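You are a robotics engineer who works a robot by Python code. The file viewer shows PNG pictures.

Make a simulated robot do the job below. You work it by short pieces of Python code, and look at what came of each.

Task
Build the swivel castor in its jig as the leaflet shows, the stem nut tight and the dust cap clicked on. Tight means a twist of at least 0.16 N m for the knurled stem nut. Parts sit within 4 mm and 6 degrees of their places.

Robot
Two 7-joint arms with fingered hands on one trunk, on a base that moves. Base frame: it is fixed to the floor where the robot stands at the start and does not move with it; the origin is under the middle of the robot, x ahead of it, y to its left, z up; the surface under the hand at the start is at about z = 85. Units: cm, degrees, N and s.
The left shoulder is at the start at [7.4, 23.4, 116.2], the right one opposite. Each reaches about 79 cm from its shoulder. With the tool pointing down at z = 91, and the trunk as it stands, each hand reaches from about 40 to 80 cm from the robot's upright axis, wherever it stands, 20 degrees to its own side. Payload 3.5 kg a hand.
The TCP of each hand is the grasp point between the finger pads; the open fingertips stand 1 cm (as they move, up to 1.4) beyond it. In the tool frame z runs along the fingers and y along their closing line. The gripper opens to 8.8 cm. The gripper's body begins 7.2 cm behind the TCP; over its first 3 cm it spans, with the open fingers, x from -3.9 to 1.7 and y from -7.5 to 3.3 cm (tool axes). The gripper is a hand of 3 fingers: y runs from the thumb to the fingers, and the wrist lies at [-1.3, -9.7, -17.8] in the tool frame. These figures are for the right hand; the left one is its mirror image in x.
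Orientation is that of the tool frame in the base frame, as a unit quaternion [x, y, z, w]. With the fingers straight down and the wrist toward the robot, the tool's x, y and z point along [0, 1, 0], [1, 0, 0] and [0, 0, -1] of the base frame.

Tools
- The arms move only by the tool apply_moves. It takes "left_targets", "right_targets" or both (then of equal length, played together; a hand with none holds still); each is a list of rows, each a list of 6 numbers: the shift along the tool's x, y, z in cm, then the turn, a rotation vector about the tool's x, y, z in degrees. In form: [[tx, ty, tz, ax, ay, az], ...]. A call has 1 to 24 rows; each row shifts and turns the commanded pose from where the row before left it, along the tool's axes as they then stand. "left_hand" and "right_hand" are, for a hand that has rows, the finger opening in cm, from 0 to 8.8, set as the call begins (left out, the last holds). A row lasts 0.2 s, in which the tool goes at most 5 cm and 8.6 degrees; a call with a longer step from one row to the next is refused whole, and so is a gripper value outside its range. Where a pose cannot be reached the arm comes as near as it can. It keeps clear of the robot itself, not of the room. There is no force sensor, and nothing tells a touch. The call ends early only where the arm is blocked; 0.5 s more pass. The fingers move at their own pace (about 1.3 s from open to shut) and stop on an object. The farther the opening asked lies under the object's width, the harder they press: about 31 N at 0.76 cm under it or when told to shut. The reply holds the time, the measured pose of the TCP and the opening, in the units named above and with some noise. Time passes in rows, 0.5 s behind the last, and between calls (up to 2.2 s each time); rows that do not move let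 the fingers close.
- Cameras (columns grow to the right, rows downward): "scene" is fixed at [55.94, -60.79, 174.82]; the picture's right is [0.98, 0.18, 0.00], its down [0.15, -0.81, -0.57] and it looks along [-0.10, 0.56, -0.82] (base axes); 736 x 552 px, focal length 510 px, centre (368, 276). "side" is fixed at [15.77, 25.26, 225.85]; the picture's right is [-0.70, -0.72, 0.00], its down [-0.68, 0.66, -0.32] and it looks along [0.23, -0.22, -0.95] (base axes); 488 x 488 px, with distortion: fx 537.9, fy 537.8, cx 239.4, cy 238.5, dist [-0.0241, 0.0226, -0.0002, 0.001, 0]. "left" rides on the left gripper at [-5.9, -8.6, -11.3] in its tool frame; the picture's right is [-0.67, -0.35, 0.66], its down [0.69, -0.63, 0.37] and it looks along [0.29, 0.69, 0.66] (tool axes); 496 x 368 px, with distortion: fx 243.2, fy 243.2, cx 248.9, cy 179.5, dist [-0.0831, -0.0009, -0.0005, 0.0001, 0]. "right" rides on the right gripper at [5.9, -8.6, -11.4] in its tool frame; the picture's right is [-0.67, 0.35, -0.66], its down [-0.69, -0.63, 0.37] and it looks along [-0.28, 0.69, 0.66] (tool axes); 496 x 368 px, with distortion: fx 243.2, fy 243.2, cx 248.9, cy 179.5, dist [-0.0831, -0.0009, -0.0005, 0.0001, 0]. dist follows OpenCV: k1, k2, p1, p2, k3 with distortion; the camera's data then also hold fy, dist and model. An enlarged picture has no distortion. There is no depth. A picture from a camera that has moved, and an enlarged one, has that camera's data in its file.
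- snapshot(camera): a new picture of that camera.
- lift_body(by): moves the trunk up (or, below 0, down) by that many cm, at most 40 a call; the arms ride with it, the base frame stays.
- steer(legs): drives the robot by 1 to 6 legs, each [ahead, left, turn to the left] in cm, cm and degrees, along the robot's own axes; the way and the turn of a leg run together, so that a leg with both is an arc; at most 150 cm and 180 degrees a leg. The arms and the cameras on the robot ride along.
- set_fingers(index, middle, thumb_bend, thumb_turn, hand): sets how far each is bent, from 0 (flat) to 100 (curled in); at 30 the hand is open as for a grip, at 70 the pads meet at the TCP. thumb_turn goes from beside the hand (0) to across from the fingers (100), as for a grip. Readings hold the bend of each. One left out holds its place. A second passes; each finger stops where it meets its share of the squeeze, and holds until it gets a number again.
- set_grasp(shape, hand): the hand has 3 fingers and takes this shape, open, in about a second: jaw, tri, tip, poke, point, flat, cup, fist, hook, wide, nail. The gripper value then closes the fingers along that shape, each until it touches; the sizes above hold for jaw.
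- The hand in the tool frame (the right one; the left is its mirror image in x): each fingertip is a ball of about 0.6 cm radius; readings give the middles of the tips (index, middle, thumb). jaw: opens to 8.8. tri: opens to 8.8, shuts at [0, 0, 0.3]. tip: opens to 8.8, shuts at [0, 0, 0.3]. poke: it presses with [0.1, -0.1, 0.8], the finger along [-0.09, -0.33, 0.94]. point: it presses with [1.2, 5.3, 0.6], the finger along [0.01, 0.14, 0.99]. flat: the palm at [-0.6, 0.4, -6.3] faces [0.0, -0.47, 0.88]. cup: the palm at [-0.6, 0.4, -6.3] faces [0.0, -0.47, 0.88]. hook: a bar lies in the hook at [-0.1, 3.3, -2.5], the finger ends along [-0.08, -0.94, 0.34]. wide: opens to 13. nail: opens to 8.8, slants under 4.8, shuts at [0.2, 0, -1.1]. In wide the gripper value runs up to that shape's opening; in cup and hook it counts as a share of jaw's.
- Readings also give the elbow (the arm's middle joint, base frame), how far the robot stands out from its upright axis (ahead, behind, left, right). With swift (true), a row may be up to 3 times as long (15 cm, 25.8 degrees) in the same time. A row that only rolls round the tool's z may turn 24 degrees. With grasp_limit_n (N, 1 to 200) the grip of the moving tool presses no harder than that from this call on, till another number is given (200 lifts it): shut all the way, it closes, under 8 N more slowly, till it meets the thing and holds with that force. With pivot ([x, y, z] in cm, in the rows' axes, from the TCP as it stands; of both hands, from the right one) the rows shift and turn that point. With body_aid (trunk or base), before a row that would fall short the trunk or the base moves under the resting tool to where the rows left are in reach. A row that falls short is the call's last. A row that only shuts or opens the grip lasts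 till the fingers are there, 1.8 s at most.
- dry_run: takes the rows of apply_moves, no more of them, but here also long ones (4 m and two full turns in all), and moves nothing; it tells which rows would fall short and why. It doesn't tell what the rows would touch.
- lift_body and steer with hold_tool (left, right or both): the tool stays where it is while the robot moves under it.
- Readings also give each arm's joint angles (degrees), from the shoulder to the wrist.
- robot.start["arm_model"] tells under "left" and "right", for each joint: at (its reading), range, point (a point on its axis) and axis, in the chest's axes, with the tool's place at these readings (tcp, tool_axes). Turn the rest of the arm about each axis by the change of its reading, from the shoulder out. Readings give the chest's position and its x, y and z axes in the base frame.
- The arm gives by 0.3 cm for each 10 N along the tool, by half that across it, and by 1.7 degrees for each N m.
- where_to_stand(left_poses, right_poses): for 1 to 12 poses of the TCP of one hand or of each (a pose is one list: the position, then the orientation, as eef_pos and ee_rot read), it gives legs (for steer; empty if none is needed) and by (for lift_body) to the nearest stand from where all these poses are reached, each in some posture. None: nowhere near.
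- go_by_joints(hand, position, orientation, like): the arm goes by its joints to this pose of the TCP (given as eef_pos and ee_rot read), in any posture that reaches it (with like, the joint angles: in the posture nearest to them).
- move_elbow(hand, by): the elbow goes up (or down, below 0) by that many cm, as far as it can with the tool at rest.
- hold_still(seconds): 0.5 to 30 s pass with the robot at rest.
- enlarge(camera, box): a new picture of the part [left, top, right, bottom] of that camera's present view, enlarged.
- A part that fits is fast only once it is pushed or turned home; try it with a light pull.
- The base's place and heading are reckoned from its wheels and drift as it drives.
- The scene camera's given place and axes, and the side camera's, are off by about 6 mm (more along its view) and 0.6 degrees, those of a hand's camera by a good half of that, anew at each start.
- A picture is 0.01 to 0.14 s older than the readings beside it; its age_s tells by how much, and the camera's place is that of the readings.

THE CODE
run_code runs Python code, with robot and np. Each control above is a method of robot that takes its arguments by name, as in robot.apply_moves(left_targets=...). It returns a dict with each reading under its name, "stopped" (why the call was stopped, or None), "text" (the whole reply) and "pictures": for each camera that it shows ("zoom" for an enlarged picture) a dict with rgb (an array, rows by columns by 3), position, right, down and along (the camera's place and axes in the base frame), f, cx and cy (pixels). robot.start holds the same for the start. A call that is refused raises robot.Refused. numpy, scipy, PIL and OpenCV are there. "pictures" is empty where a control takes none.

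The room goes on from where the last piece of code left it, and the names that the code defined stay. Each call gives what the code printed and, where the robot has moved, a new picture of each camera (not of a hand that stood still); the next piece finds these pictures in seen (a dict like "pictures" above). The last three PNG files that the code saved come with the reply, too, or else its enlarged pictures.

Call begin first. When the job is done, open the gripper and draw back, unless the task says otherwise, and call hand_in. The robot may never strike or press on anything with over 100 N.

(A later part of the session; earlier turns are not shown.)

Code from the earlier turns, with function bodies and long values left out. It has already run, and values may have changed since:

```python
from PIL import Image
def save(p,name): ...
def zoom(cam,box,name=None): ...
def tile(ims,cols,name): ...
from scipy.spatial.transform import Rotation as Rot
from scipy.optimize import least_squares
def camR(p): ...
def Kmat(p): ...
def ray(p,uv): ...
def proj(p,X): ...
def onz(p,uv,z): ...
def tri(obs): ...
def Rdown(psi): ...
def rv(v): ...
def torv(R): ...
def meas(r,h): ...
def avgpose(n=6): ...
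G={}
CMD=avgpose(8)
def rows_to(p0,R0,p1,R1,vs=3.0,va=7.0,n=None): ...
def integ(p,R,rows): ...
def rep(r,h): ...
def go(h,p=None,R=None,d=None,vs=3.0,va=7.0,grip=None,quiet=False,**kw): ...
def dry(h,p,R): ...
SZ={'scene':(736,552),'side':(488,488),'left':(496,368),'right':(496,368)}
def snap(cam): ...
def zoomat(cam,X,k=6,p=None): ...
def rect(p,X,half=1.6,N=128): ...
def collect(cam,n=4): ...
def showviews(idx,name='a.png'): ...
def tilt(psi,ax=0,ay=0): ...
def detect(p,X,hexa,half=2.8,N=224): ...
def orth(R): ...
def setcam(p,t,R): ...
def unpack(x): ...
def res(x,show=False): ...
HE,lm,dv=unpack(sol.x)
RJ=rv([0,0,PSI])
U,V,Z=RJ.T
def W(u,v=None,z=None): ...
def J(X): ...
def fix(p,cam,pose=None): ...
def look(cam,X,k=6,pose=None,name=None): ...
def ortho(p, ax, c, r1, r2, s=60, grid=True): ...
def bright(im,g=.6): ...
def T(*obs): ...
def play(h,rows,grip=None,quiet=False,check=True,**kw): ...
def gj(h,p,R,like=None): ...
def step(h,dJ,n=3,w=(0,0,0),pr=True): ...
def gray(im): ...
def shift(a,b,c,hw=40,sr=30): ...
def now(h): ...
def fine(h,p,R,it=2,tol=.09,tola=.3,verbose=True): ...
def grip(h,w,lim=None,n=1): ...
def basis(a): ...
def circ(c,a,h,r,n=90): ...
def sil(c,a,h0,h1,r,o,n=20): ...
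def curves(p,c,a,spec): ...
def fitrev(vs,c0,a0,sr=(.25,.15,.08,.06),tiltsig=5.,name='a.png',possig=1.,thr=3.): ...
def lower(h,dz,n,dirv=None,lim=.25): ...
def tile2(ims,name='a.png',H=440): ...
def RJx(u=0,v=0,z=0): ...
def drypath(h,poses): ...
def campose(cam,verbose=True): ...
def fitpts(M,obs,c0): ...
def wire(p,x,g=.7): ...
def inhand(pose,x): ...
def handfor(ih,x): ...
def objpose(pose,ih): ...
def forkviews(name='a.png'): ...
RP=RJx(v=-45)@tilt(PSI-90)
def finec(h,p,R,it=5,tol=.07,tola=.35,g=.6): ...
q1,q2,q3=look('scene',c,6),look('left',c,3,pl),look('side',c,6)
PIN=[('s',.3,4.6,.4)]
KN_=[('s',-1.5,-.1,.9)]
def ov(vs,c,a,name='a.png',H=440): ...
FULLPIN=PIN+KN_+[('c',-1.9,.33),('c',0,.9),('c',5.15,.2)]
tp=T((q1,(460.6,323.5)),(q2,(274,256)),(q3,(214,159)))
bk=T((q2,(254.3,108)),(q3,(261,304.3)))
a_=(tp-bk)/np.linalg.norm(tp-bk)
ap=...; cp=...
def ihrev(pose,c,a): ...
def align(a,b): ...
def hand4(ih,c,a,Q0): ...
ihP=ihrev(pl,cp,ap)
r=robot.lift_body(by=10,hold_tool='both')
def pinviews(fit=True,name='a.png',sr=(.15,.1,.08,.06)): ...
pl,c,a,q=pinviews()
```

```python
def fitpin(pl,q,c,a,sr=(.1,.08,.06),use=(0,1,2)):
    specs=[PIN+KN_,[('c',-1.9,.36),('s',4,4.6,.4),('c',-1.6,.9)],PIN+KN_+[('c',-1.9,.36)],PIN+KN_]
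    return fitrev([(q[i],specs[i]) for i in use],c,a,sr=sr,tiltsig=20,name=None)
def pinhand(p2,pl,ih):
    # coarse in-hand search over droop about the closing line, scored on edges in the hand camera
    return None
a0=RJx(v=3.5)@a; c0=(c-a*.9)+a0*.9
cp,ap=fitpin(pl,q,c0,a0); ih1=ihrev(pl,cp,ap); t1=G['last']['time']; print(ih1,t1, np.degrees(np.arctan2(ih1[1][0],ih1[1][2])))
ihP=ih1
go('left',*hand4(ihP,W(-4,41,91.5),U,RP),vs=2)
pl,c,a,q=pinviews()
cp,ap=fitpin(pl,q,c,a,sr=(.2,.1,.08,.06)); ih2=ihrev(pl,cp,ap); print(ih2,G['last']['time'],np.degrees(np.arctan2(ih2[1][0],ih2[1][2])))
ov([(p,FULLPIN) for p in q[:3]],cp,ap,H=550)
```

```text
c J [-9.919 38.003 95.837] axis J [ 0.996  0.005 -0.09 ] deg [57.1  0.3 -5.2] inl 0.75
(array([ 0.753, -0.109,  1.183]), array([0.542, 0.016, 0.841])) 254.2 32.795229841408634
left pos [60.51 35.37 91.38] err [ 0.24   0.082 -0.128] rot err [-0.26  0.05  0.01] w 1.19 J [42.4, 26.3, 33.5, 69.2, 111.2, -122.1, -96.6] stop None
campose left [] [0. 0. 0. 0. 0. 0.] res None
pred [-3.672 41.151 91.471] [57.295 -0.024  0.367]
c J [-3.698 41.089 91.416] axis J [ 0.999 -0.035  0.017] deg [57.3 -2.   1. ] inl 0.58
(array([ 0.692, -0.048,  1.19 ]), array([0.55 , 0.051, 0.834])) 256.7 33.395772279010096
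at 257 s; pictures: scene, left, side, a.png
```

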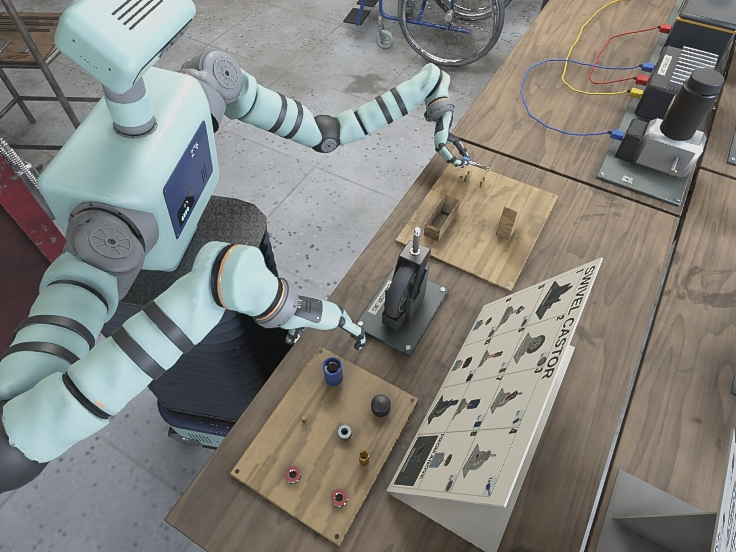

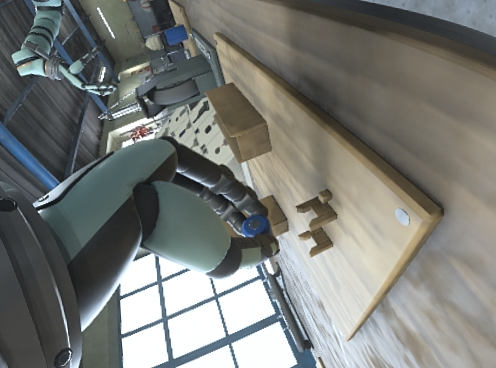

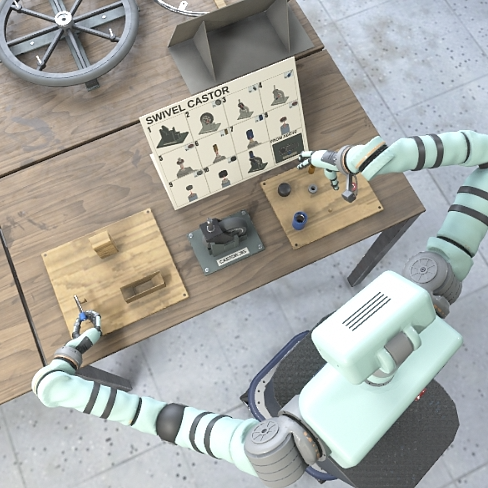

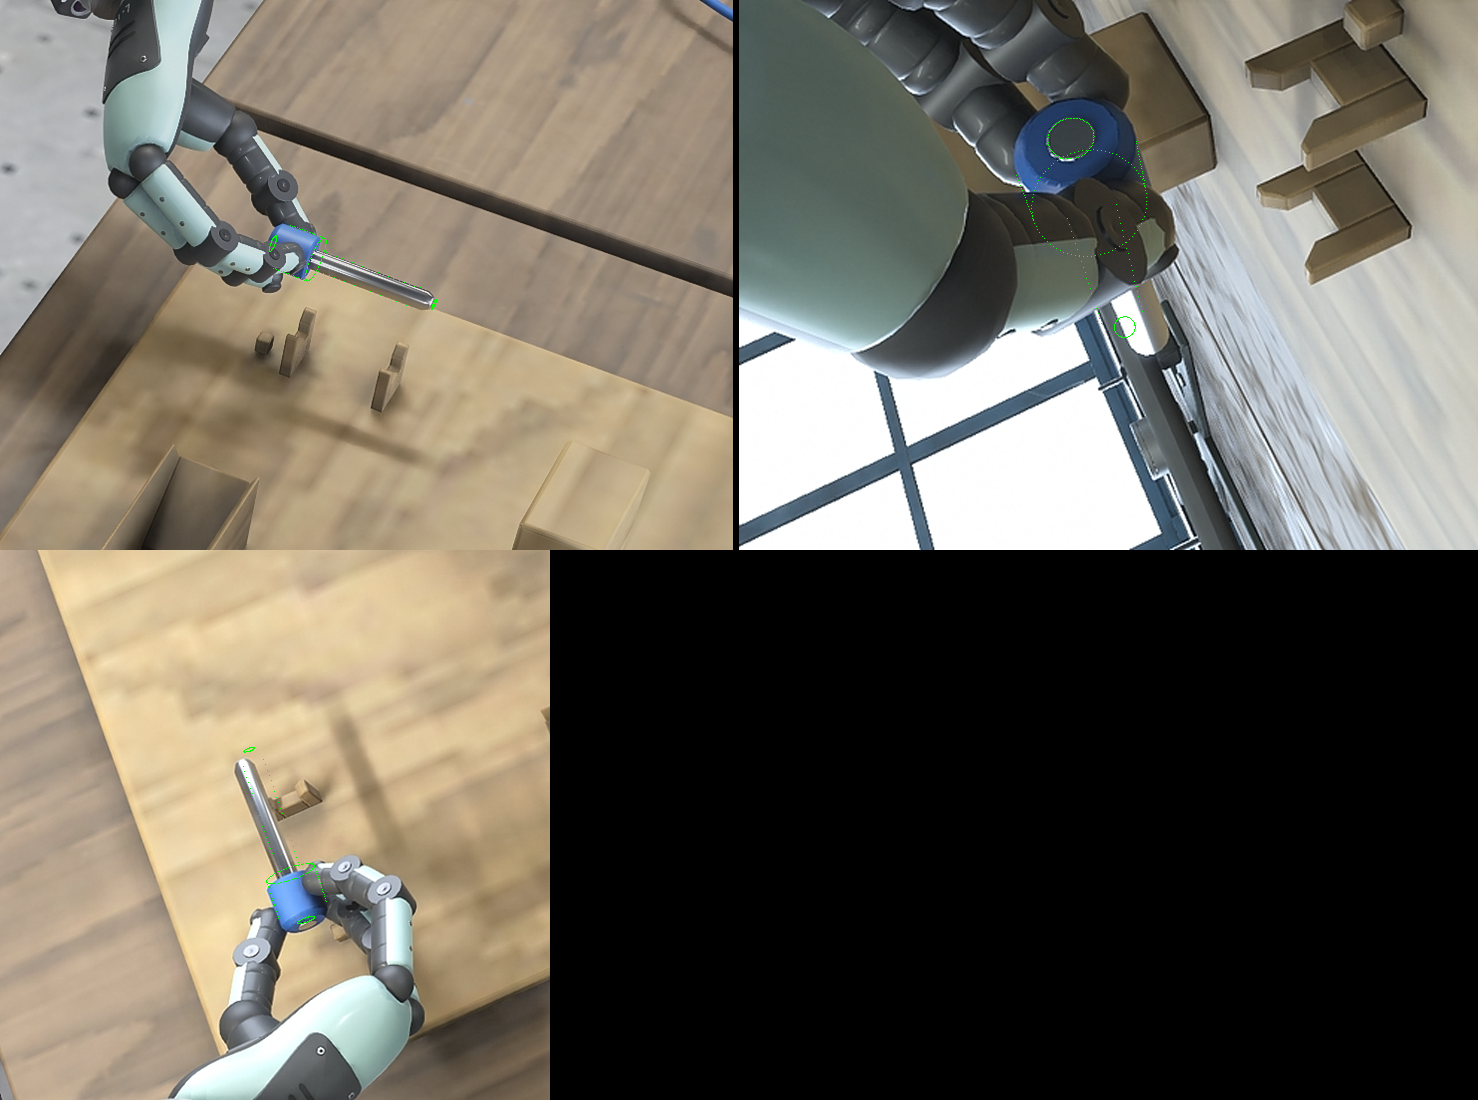

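```python
tp=T((q[0],(434.6,304)),(q[1],(279.8,234.8)),(q[2],(214.7,187.2)))
bk=T((q[1],(221.4,94)),(q[2],(274.2,332.7)))
a_=(tp-bk)/np.linalg.norm(tp-bk); print(np.linalg.norm(tp-bk),np.degrees(a_))
print(J(pl[0]), G['last']['left_fingertips'])
Xk=W(bk)
for k in('lNL',):
    z=look('left',lm[k],6,pl); s_,uv,Pd,rad=detect(z,lm[k],False,1.5,120); print(s_,(Pd-lm[k])@RJ)
```

```text
[ 1.312 41.474 91.086] [0.045 0.156 0.114]
[-5.783 41.19  91.395] [0.101 0.101]
7.107077697252129 [57.196  2.292 -2.494]
[-5.072 41.02  91.47 ] [[-0.6, 0.93, 0.37], [0.83, 0.91, 0.28], [-0.07, -1.32, 0.24]]
5.3410025 [ 0.383 -0.141  0.   ]
at 257 s; pictures: 948_zoom.png
```

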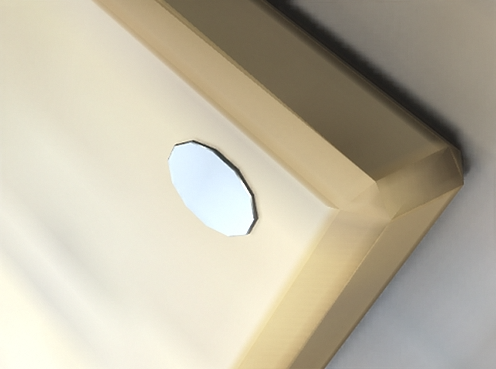

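```python
def campose(cam,verbose=True,pose=None):
    P,Q=now(cam) if pose is None else pose; p=fix(snap(cam),cam,(P,Q)); Wd,H=SZ[cam]; ob=[]
    for k,X in lm.items():
        c=(X-p['position'])@camR(p).T
        if c[2]<5 or np.linalg.norm(c[:2])/c[2]>1.3 or np.linalg.norm(c)>55: continue
        uv=proj(p,X)[0]
        if not(10<uv[0]<Wd-10 and 10<uv[1]<H-10): continue
        d=(X-p['position'])/np.linalg.norm(c)
        if -d[2]<.25: continue
        z=fix(zoomat(cam,X,6,p),cam,(P,Q)); s_,uv,Pd,rad=detect(z,X,k[0]=='j',1.3,104)
        if s_>3.6 and np.linalg.norm(np.cross(Pd-X,d))<.35: ob.append((k,z,uv))
    def rs(x):
        o=list(x/[.06,.06,.06,.08,.08,.08])
        for k,z,uv in ob:
            zz=fix(z,cam,(P+x[:3],rv(x[3:])@Q)); o+=list((proj(zz,lm[k])[0]-uv)/z['f']*np.linalg.norm(lm[k]-zz['position'])/.02)
        return o
    so=least_squares(rs,np.zeros(6),loss='soft_l1',f_scale=2); x=so.x
    if verbose: print('campose',cam,[o[0] for o in ob],x,'res',np.abs(so.fun[6:]).max()*.02 if ob else None)
    return P+x[:3],rv(x[3:])@Q
pl=campose('left',pose=meas(G['last'],'left')); q[1]=fix(q[1],'left',pl)
tp=T((q[0],(434.6,304)),(q[1],(279.8,234.8)),(q[2],(214.7,187.2)))
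bk=T((q[1],(221.4,94)),(q[2],(274.2,332.7)))
a_=(tp-bk)/np.linalg.norm(tp-bk)
cp,ap=fitpin(pl,q,W(bk+1.9*a_),RJ@a_); ov([(p,FULLPIN) for p in q[:3]],cp,ap,H=440)
ihP=ihrev(pl,cp,ap); print(ihP)
tgt=hand4(ihP,W(-4.1,41,89.6),RJx(v=-1)@U,pl[1])
CMD['left']=pl; go('left',*tgt,vs=1.5,va=3)
pl,c,a,q=pinviews(); ov([(p,FULLPIN) for p in q[:3]],c,a,'b.png',H=440)
```

```text
campose left ['lNL'] [-0.054  0.044 -0.183 -0.012  0.002  0.007] res 0.008301331316347442
[ 1.314 41.508 90.957] [0.051 0.104 0.115]
[-5.756 41.19  91.209] [0.06 0.06]
c J [-3.866 41.275 91.146] axis J [ 0.999  0.026 -0.036] deg [57.2  1.5 -2.1] inl 0.64
(array([ 0.579, -0.215,  1.154]), array([ 0.505, -0.011,  0.863]))
left pos [59.94 35.4  89.92] err [-0.315  0.18   0.258] rot err [0.14 0.07 0.07] w 1.18 J [41.0, 24.8, 35.4, 68.1, 111.8, -121.7, -102.7] stop None
campose left ['lNL'] [ 0.027  0.048 -0.022  0.002 -0.004 -0.007] res 0.003851368053082798
pred [-4.436 41.115 89.874] [57.289  0.117  0.876]
at 258 s; pictures: scene, left, side, a.png, b.png
```

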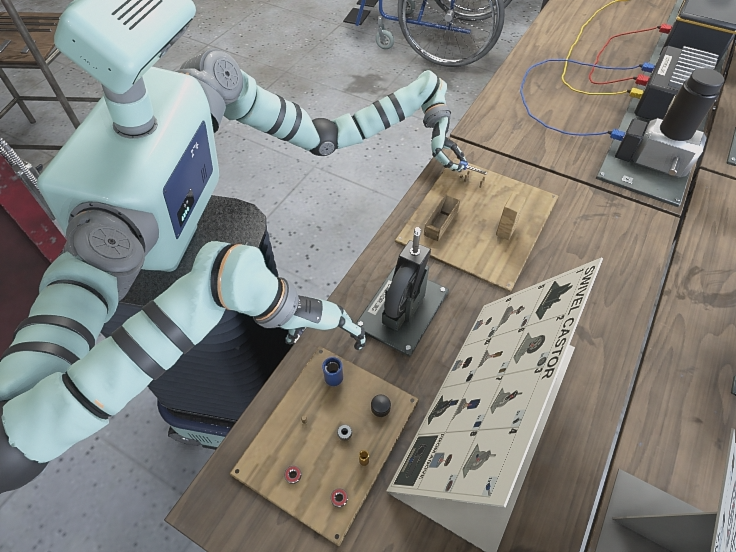

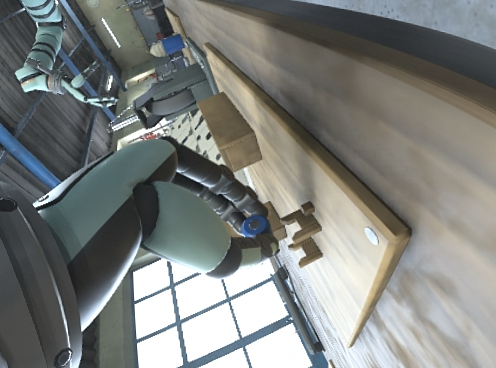

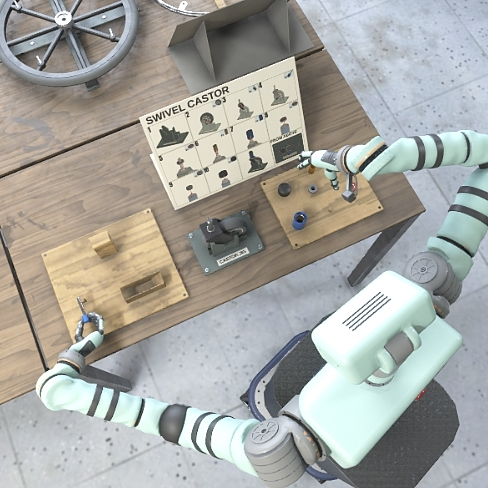

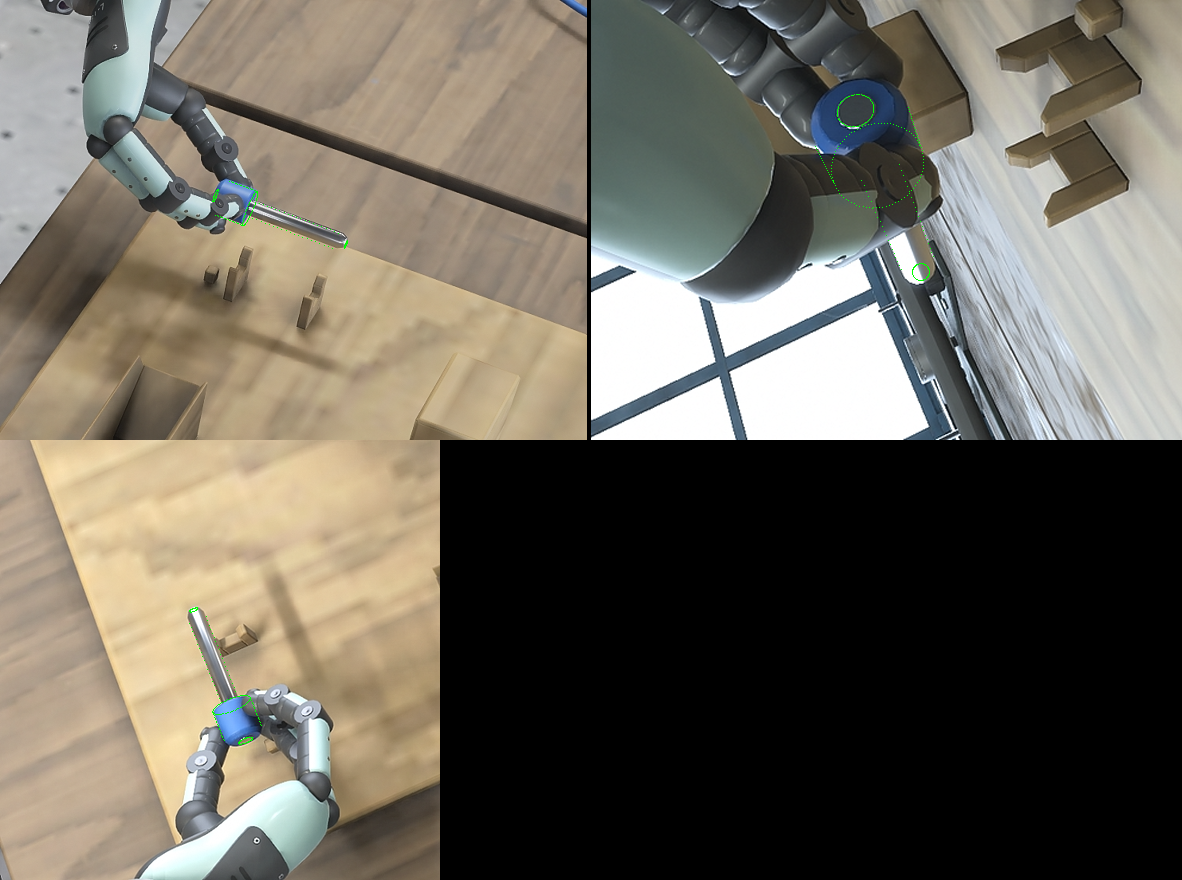

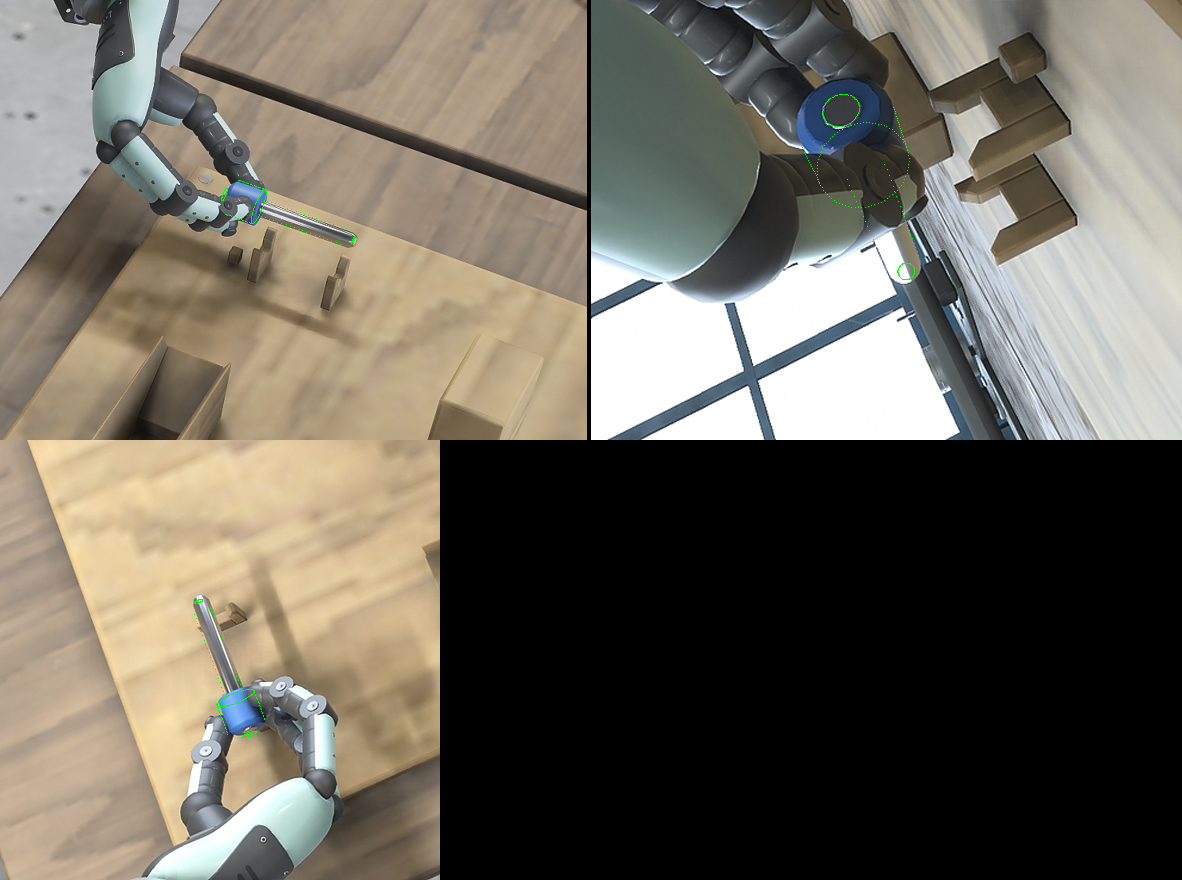

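```python
BOX=[225,200,308,290]
def pinpic(): return zoom('left',BOX)['rgb']
ims=[pinpic()]
robot.hold_still(seconds=4); ims.append(pinpic())
go('left',d=Z*2,vs=1,quiet=True);go('left',d=-V*4,vs=1,quiet=True);go('left',d=V*4,vs=1,quiet=True);r=go('left',d=-Z*2,vs=1); ims.append(pinpic())
robot.hold_still(seconds=4); ims.append(pinpic())
tile2(ims); print(r['left_fingertips'],r['time'])
```

```text
left pos [59.95 35.4  89.8 ] err [-0.305  0.18   0.138] rot err [-0.16  0.18  0.17] w 1.22 J [41.2, 24.4, 36.2, 67.9, 111.7, -122.4, -102.5] stop None
[[-0.6, 0.93, 0.37], [0.89, 0.92, 0.22], [-0.07, -1.32, 0.24]] 266.7
at 271 s; pictures: scene, side, a.png
```

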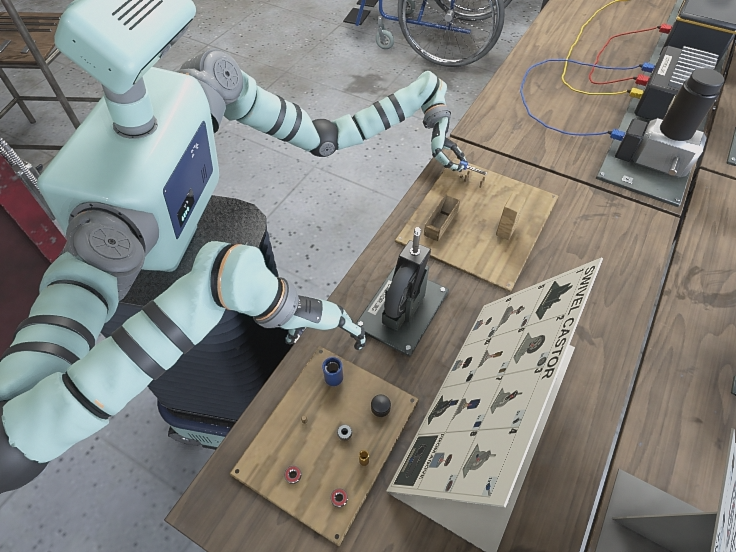

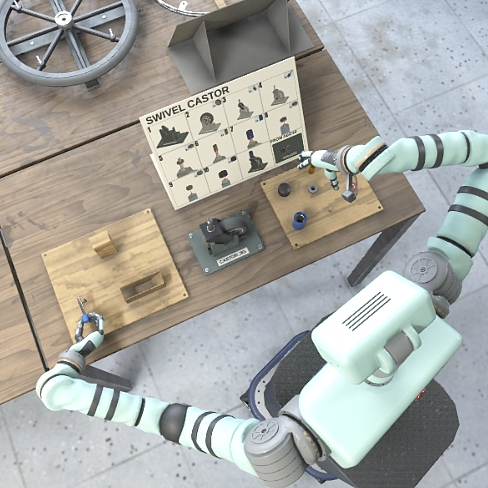

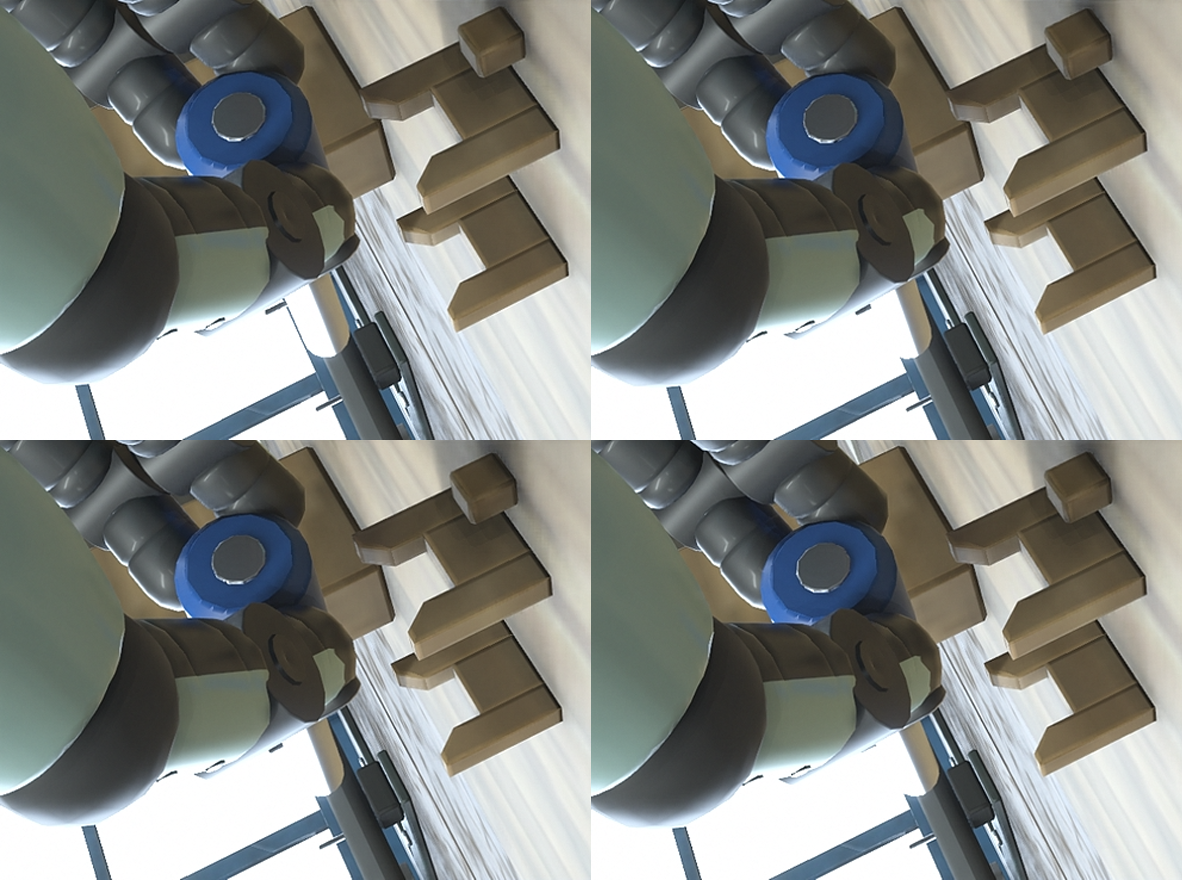

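```python
Q0=CMD['left'][1]
path=[hand4(ihP,W(-4.5,41,94),U,Q0),hand4(ihP,W(-5,18,94),U,Q0),hand4(ihP,W(-9,10,94),U,Q0),hand4(ihP,W(-9,0,93),U,Q0)]
ok=drypath('left',path+[hand4(ihP,W(-3,0,92.8),U,Q0)])
if ok:
    for t in path: r=go('left',*t,vs=1.5); print(r['left_elbow'])
    pl,c,a,q=pinviews(); ov([(p,FULLPIN) for p in q],c,a,H=500)
```

```text
every row is in reach
left pos [59.79 35.2  94.39] err [-0.089 -0.154  0.306] rot err [-0.01 -0.07  0.23] w 1.18 J [41.9, 28.0, 32.8, 73.1, 116.5, -123.5, -93.3] stop None
[25.13, 36.75, 94.45]
left pos [51.57 13.86 94.38] err [-0.069 -0.016  0.296] rot err [-0.01 -0.07  0.23] w 1.13 J [25.6, 14.0, 7.0, 115.0, 94.7, -98.9, -77.4] stop None
[18.1, 30.5, 87.1]
left pos [45.31  7.71 94.48] err [0.139 0.013 0.396] rot err [-0.03 -0.17  0.24] w 1.12 J [18.6, 14.2, -6.2, 129.4, 82.5, -91.3, -68.5] stop None
[14.43, 30.16, 85.84]
left pos [41.75 -1.89 93.11] err [-0.043 -0.175  0.026] rot err [-0.03 -0.17  0.24] w 1.12 J [20.3, 11.9, -27.0, 130.7, 59.4, -80.8, -59.0] stop None
[14.97, 28.1, 86.0]
campose left ['rNL'] [-0.037 -0.009  0.01  -0.007  0.009 -0.017] res 0.00301904382012804
pred [-9.018 -0.156 93.031] [57.295  0.152  0.233]
at 281 s; pictures: scene, left, side, a.png
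```

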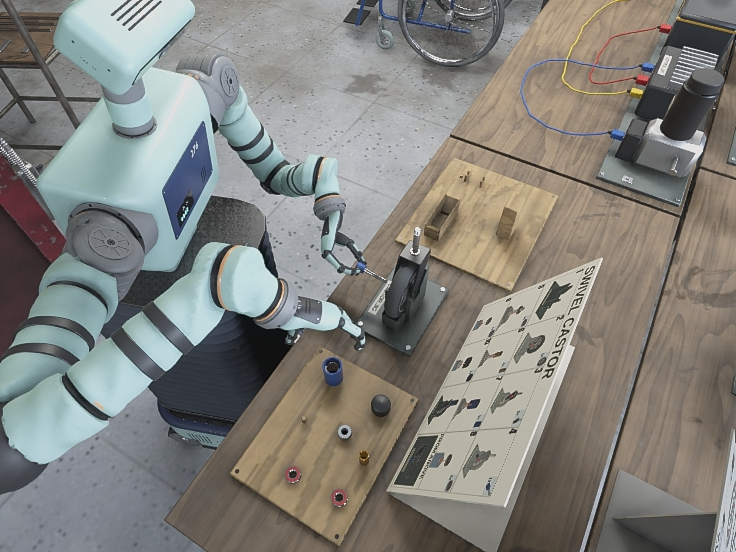

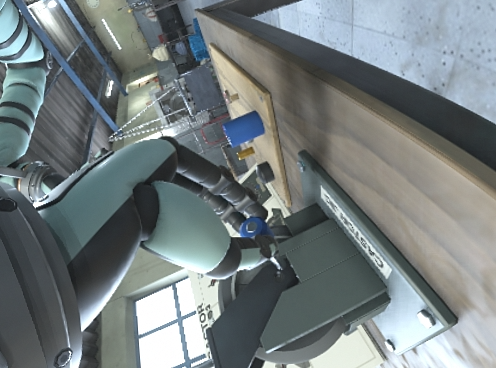

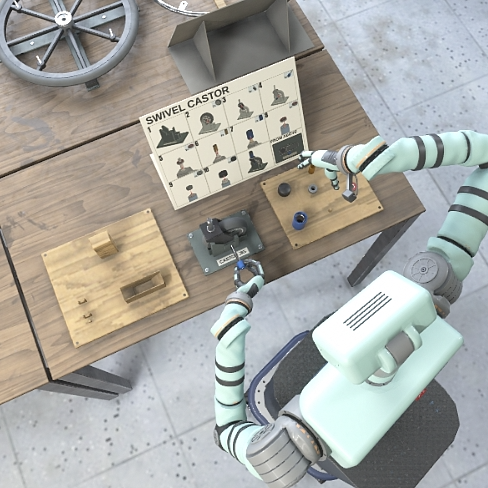

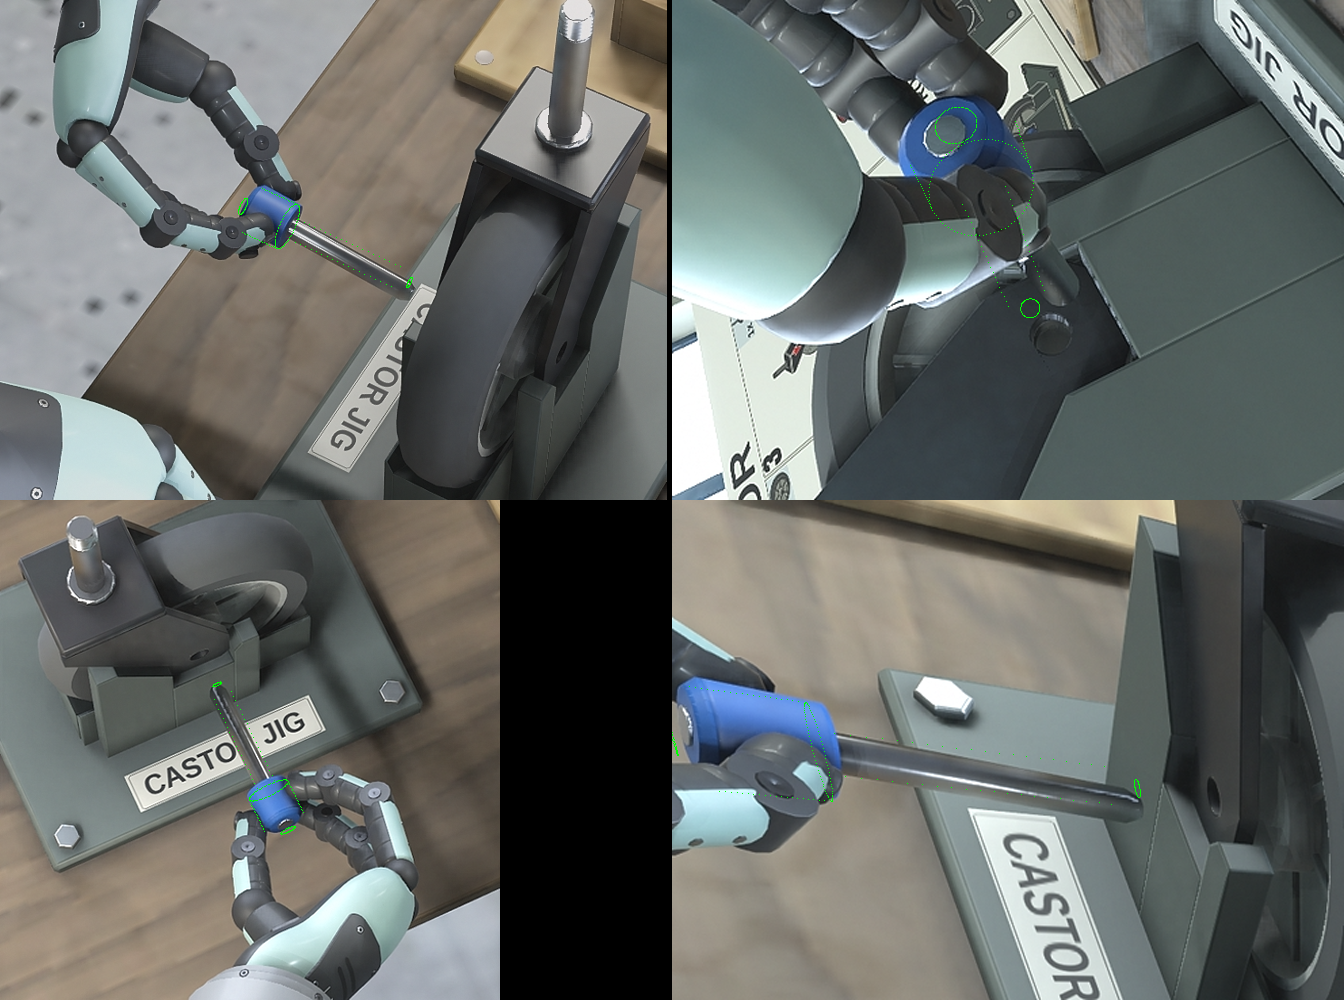

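```python
tp=T((q[0],(413/.9058,296/.9058)),(q[1],((1066-672)/1.355,296/1.355)),(q[2],(217/1.0246,186/1.0246)),(q[3],((1141-672)/1.355,306/1.355)))
bk=T((q[1],((945-672)/1.355,134/1.355)),(q[2],(285/1.0246,325/1.0246)),(q[3],(12/1.355,222/1.355)))
HOLE=T((q[1],((1051-672)/1.355,333/1.355)),(q[2],(200/1.0246,154/1.0246)),(q[3],((1214-672)/1.355,296/1.355)))
a_=(tp-bk)/np.linalg.norm(tp-bk); print(np.linalg.norm(tp-bk),np.degrees(a_))
cp,ap=fitpin(pl,q,W(bk+1.9*a_),RJ@a_,use=(0,1,2,3)); ov([(p,FULLPIN) for p in q],cp,ap,H=500)
ihP=ihrev(pl,cp,ap); print(ihP,np.degrees(np.arctan2(ihP[1][0],ihP[1][2])))
Image.fromarray(bright(ortho(q[1],0,-2.25,(-2,2),(91,95),100),.5)).save('b.png')
```

```text
[-3.707 -0.127 92.298] [0.025 0.048 0.082 0.08 ]
[-10.754  -0.119  93.277] [0.082 0.004 0.079]
[-2.312 -0.063 92.885] [0.066 0.014 0.069]
7.114764130351773 [56.751 -0.059 -7.883]
c J [-8.911 -0.131 92.992] axis J [ 0.989  0.019 -0.146] deg [56.7  1.1 -8.4] inl 0.57
(array([ 0.599, -0.241,  1.266]), array([ 0.37 , -0.028,  0.929])) 21.72580208389427
at 281 s; pictures: a.png, b.png
```

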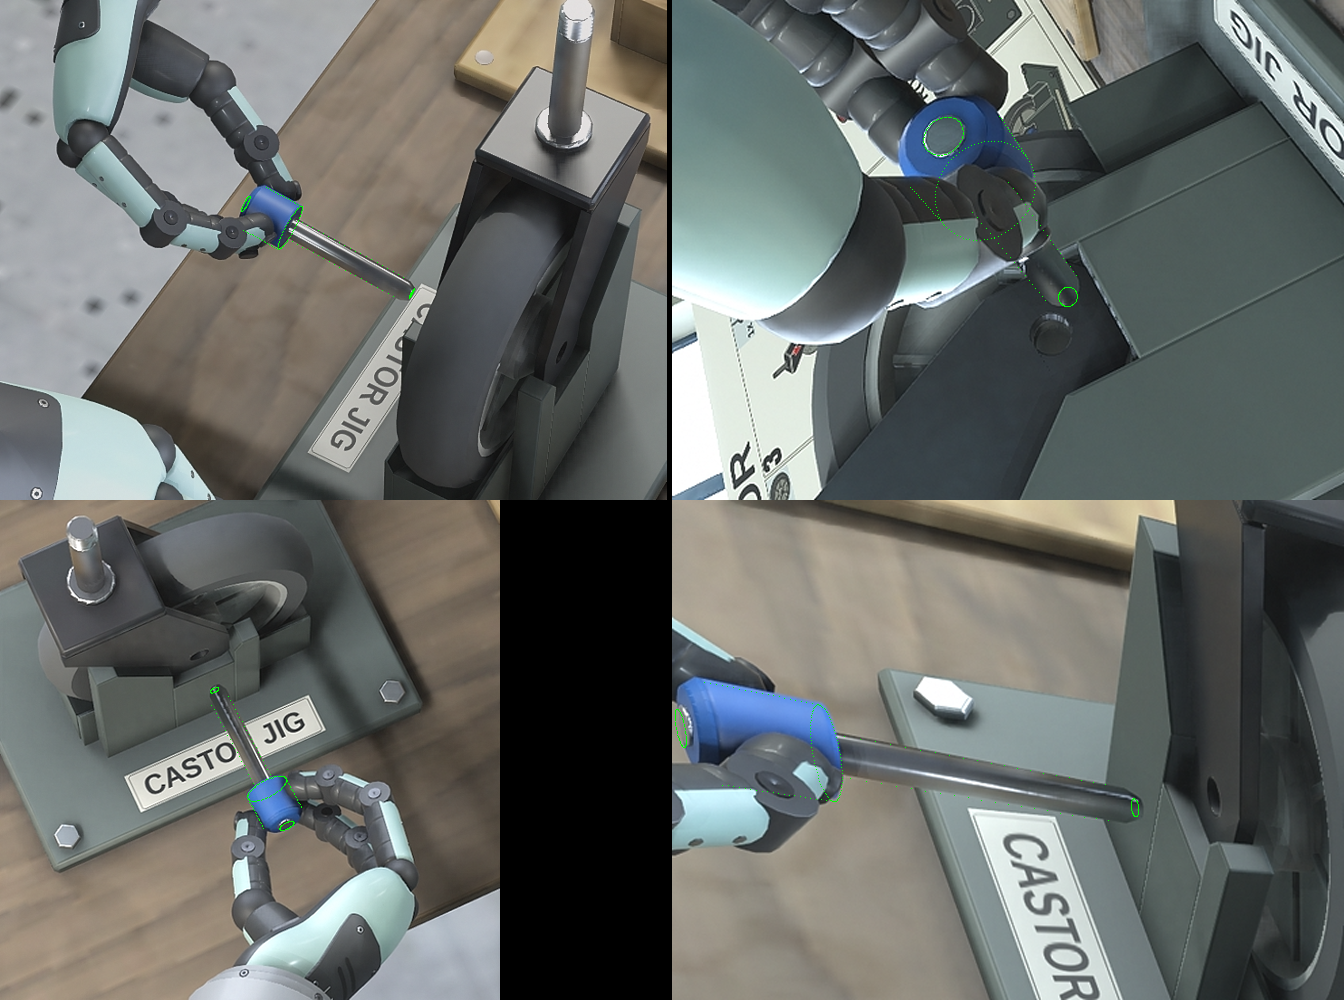

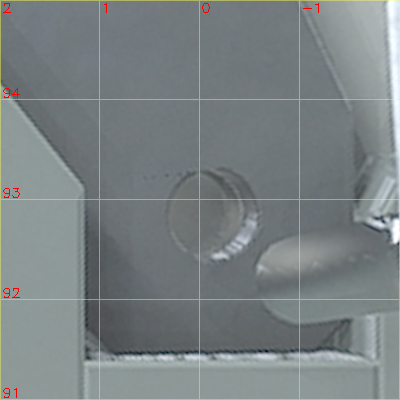

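```python
HOLE=np.array([-2.27,-.03,92.83])
a_c=RJ@(tp-bk)/np.linalg.norm(tp-bk); a_m=(ap+a_c); a_m/=np.linalg.norm(a_m)
ihP=ihrev(pl,W(tp)-5.15*a_m,a_m)
CMD['left']=pl
tgt=hand4(ihP,W(-2.9-5.15,HOLE[1],HOLE[2]+.03),U,pl[1])
go('left',*tgt,vs=.5,va=2)
pl,c,a,q=pinviews()
cp,ap=fitpin(pl,q,c,a,use=(0,1,2,3),sr=(.15,.1,.06)); print('tip',J(cp+5.15*ap)); ov([(p,FULLPIN) for p in q],cp,ap,H=500)
```

```text
left pos [42.57 -1.97 92.92] err [ 0.082 -0.004  0.192] rot err [0.34 0.09 0.05] w 1.14 J [16.6, 12.7, -27.5, 129.2, 56.1, -68.5, -72.4] stop None
campose left [] [0. 0. 0. 0. 0. 0.] res None
pred [-7.972 -0.003 93.038] [57.295  0.145 -0.185]
c J [-8.028  0.038 92.979] axis J [ 1.     0.022 -0.01 ] deg [57.3  1.3 -0.6] inl 0.57
tip [-2.879  0.154 92.927]
at 283 s; pictures: scene, left, side, a.png
```

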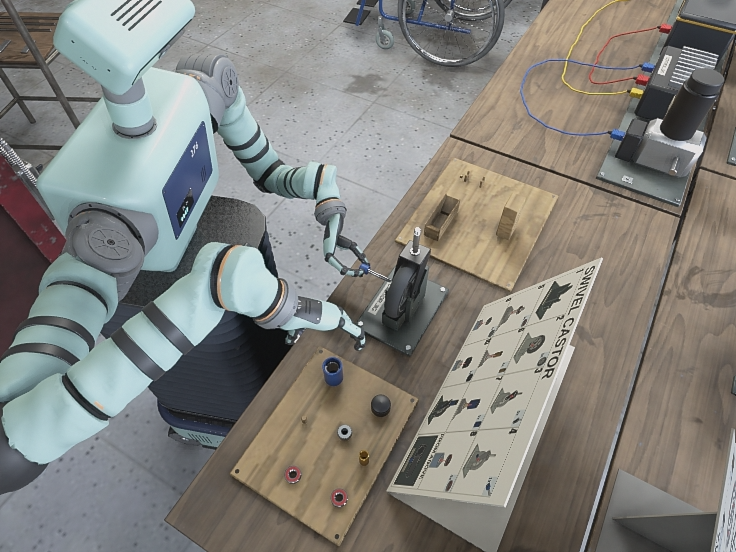

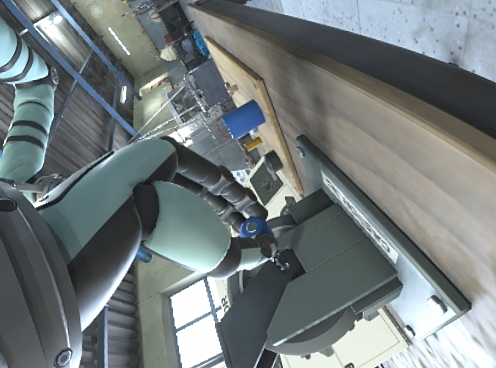

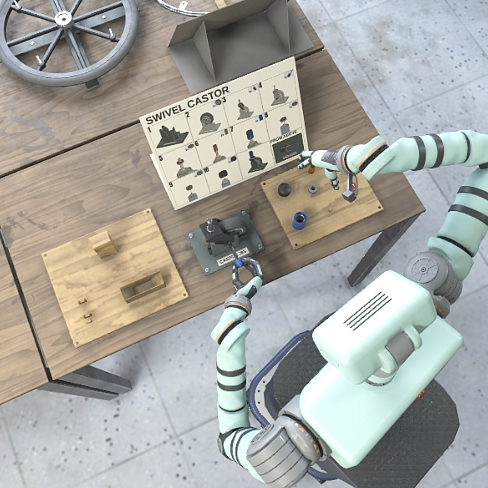

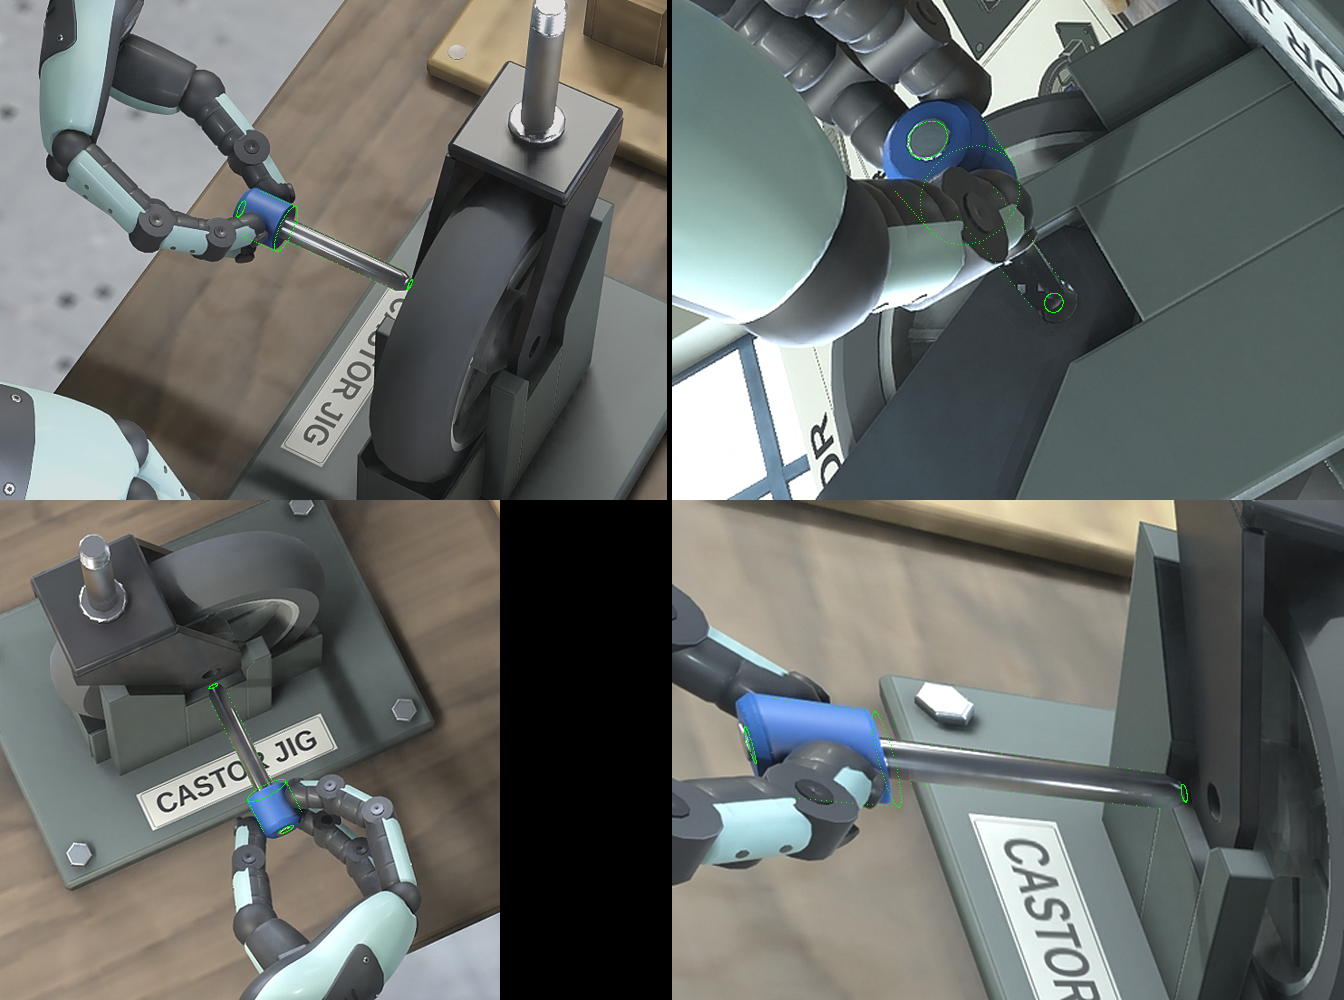

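```python
ihP=ihrev(pl,cp,ap); CMD['left']=pl
go('left',*hand4(ihP,W(-2.75-5.15,.0,92.85),RJx(z=.4)@U,pl[1]),vs=.5,va=2)
r=lower('left',.3,4,dirv=U,lim=.3)
pl,c,a,q=pinviews(); print('tip',J(c+5.15*a)); ov([(p,FULLPIN) for p in q],c,a,H=500)
```

```text
left pos [42.74 -1.85 92.75] err [ 0.058  0.178 -0.016] rot err [-0.09  0.05 -0.09] w 1.14 J [16.8, 13.5, -27.4, 128.4, 57.6, -66.8, -74.4] stop None
0.30 lag -0.00 J [-9.055 -0.071 92.73 ] rot [0. 0. 0.] w 1.14
0.60 lag -0.02 J [-8.736 -0.042 92.98 ] rot [0. 0. 0.] w 1.14
0.90 lag -0.02 J [-8.441 -0.244 92.69 ] rot [0. 0. 0.] w 1.14
1.20 lag 0.08 J [-8.235 -0.106 92.76 ] rot [0. 0. 0.] w 1.14
campose left [] [0. 0. 0. 0. 0. 0.] res None
pred [-6.812  0.099 92.833] [57.295  0.308 -0.014]
tip [-1.662  0.126 92.832]
at 287 s; pictures: scene, left, side, a.png
```

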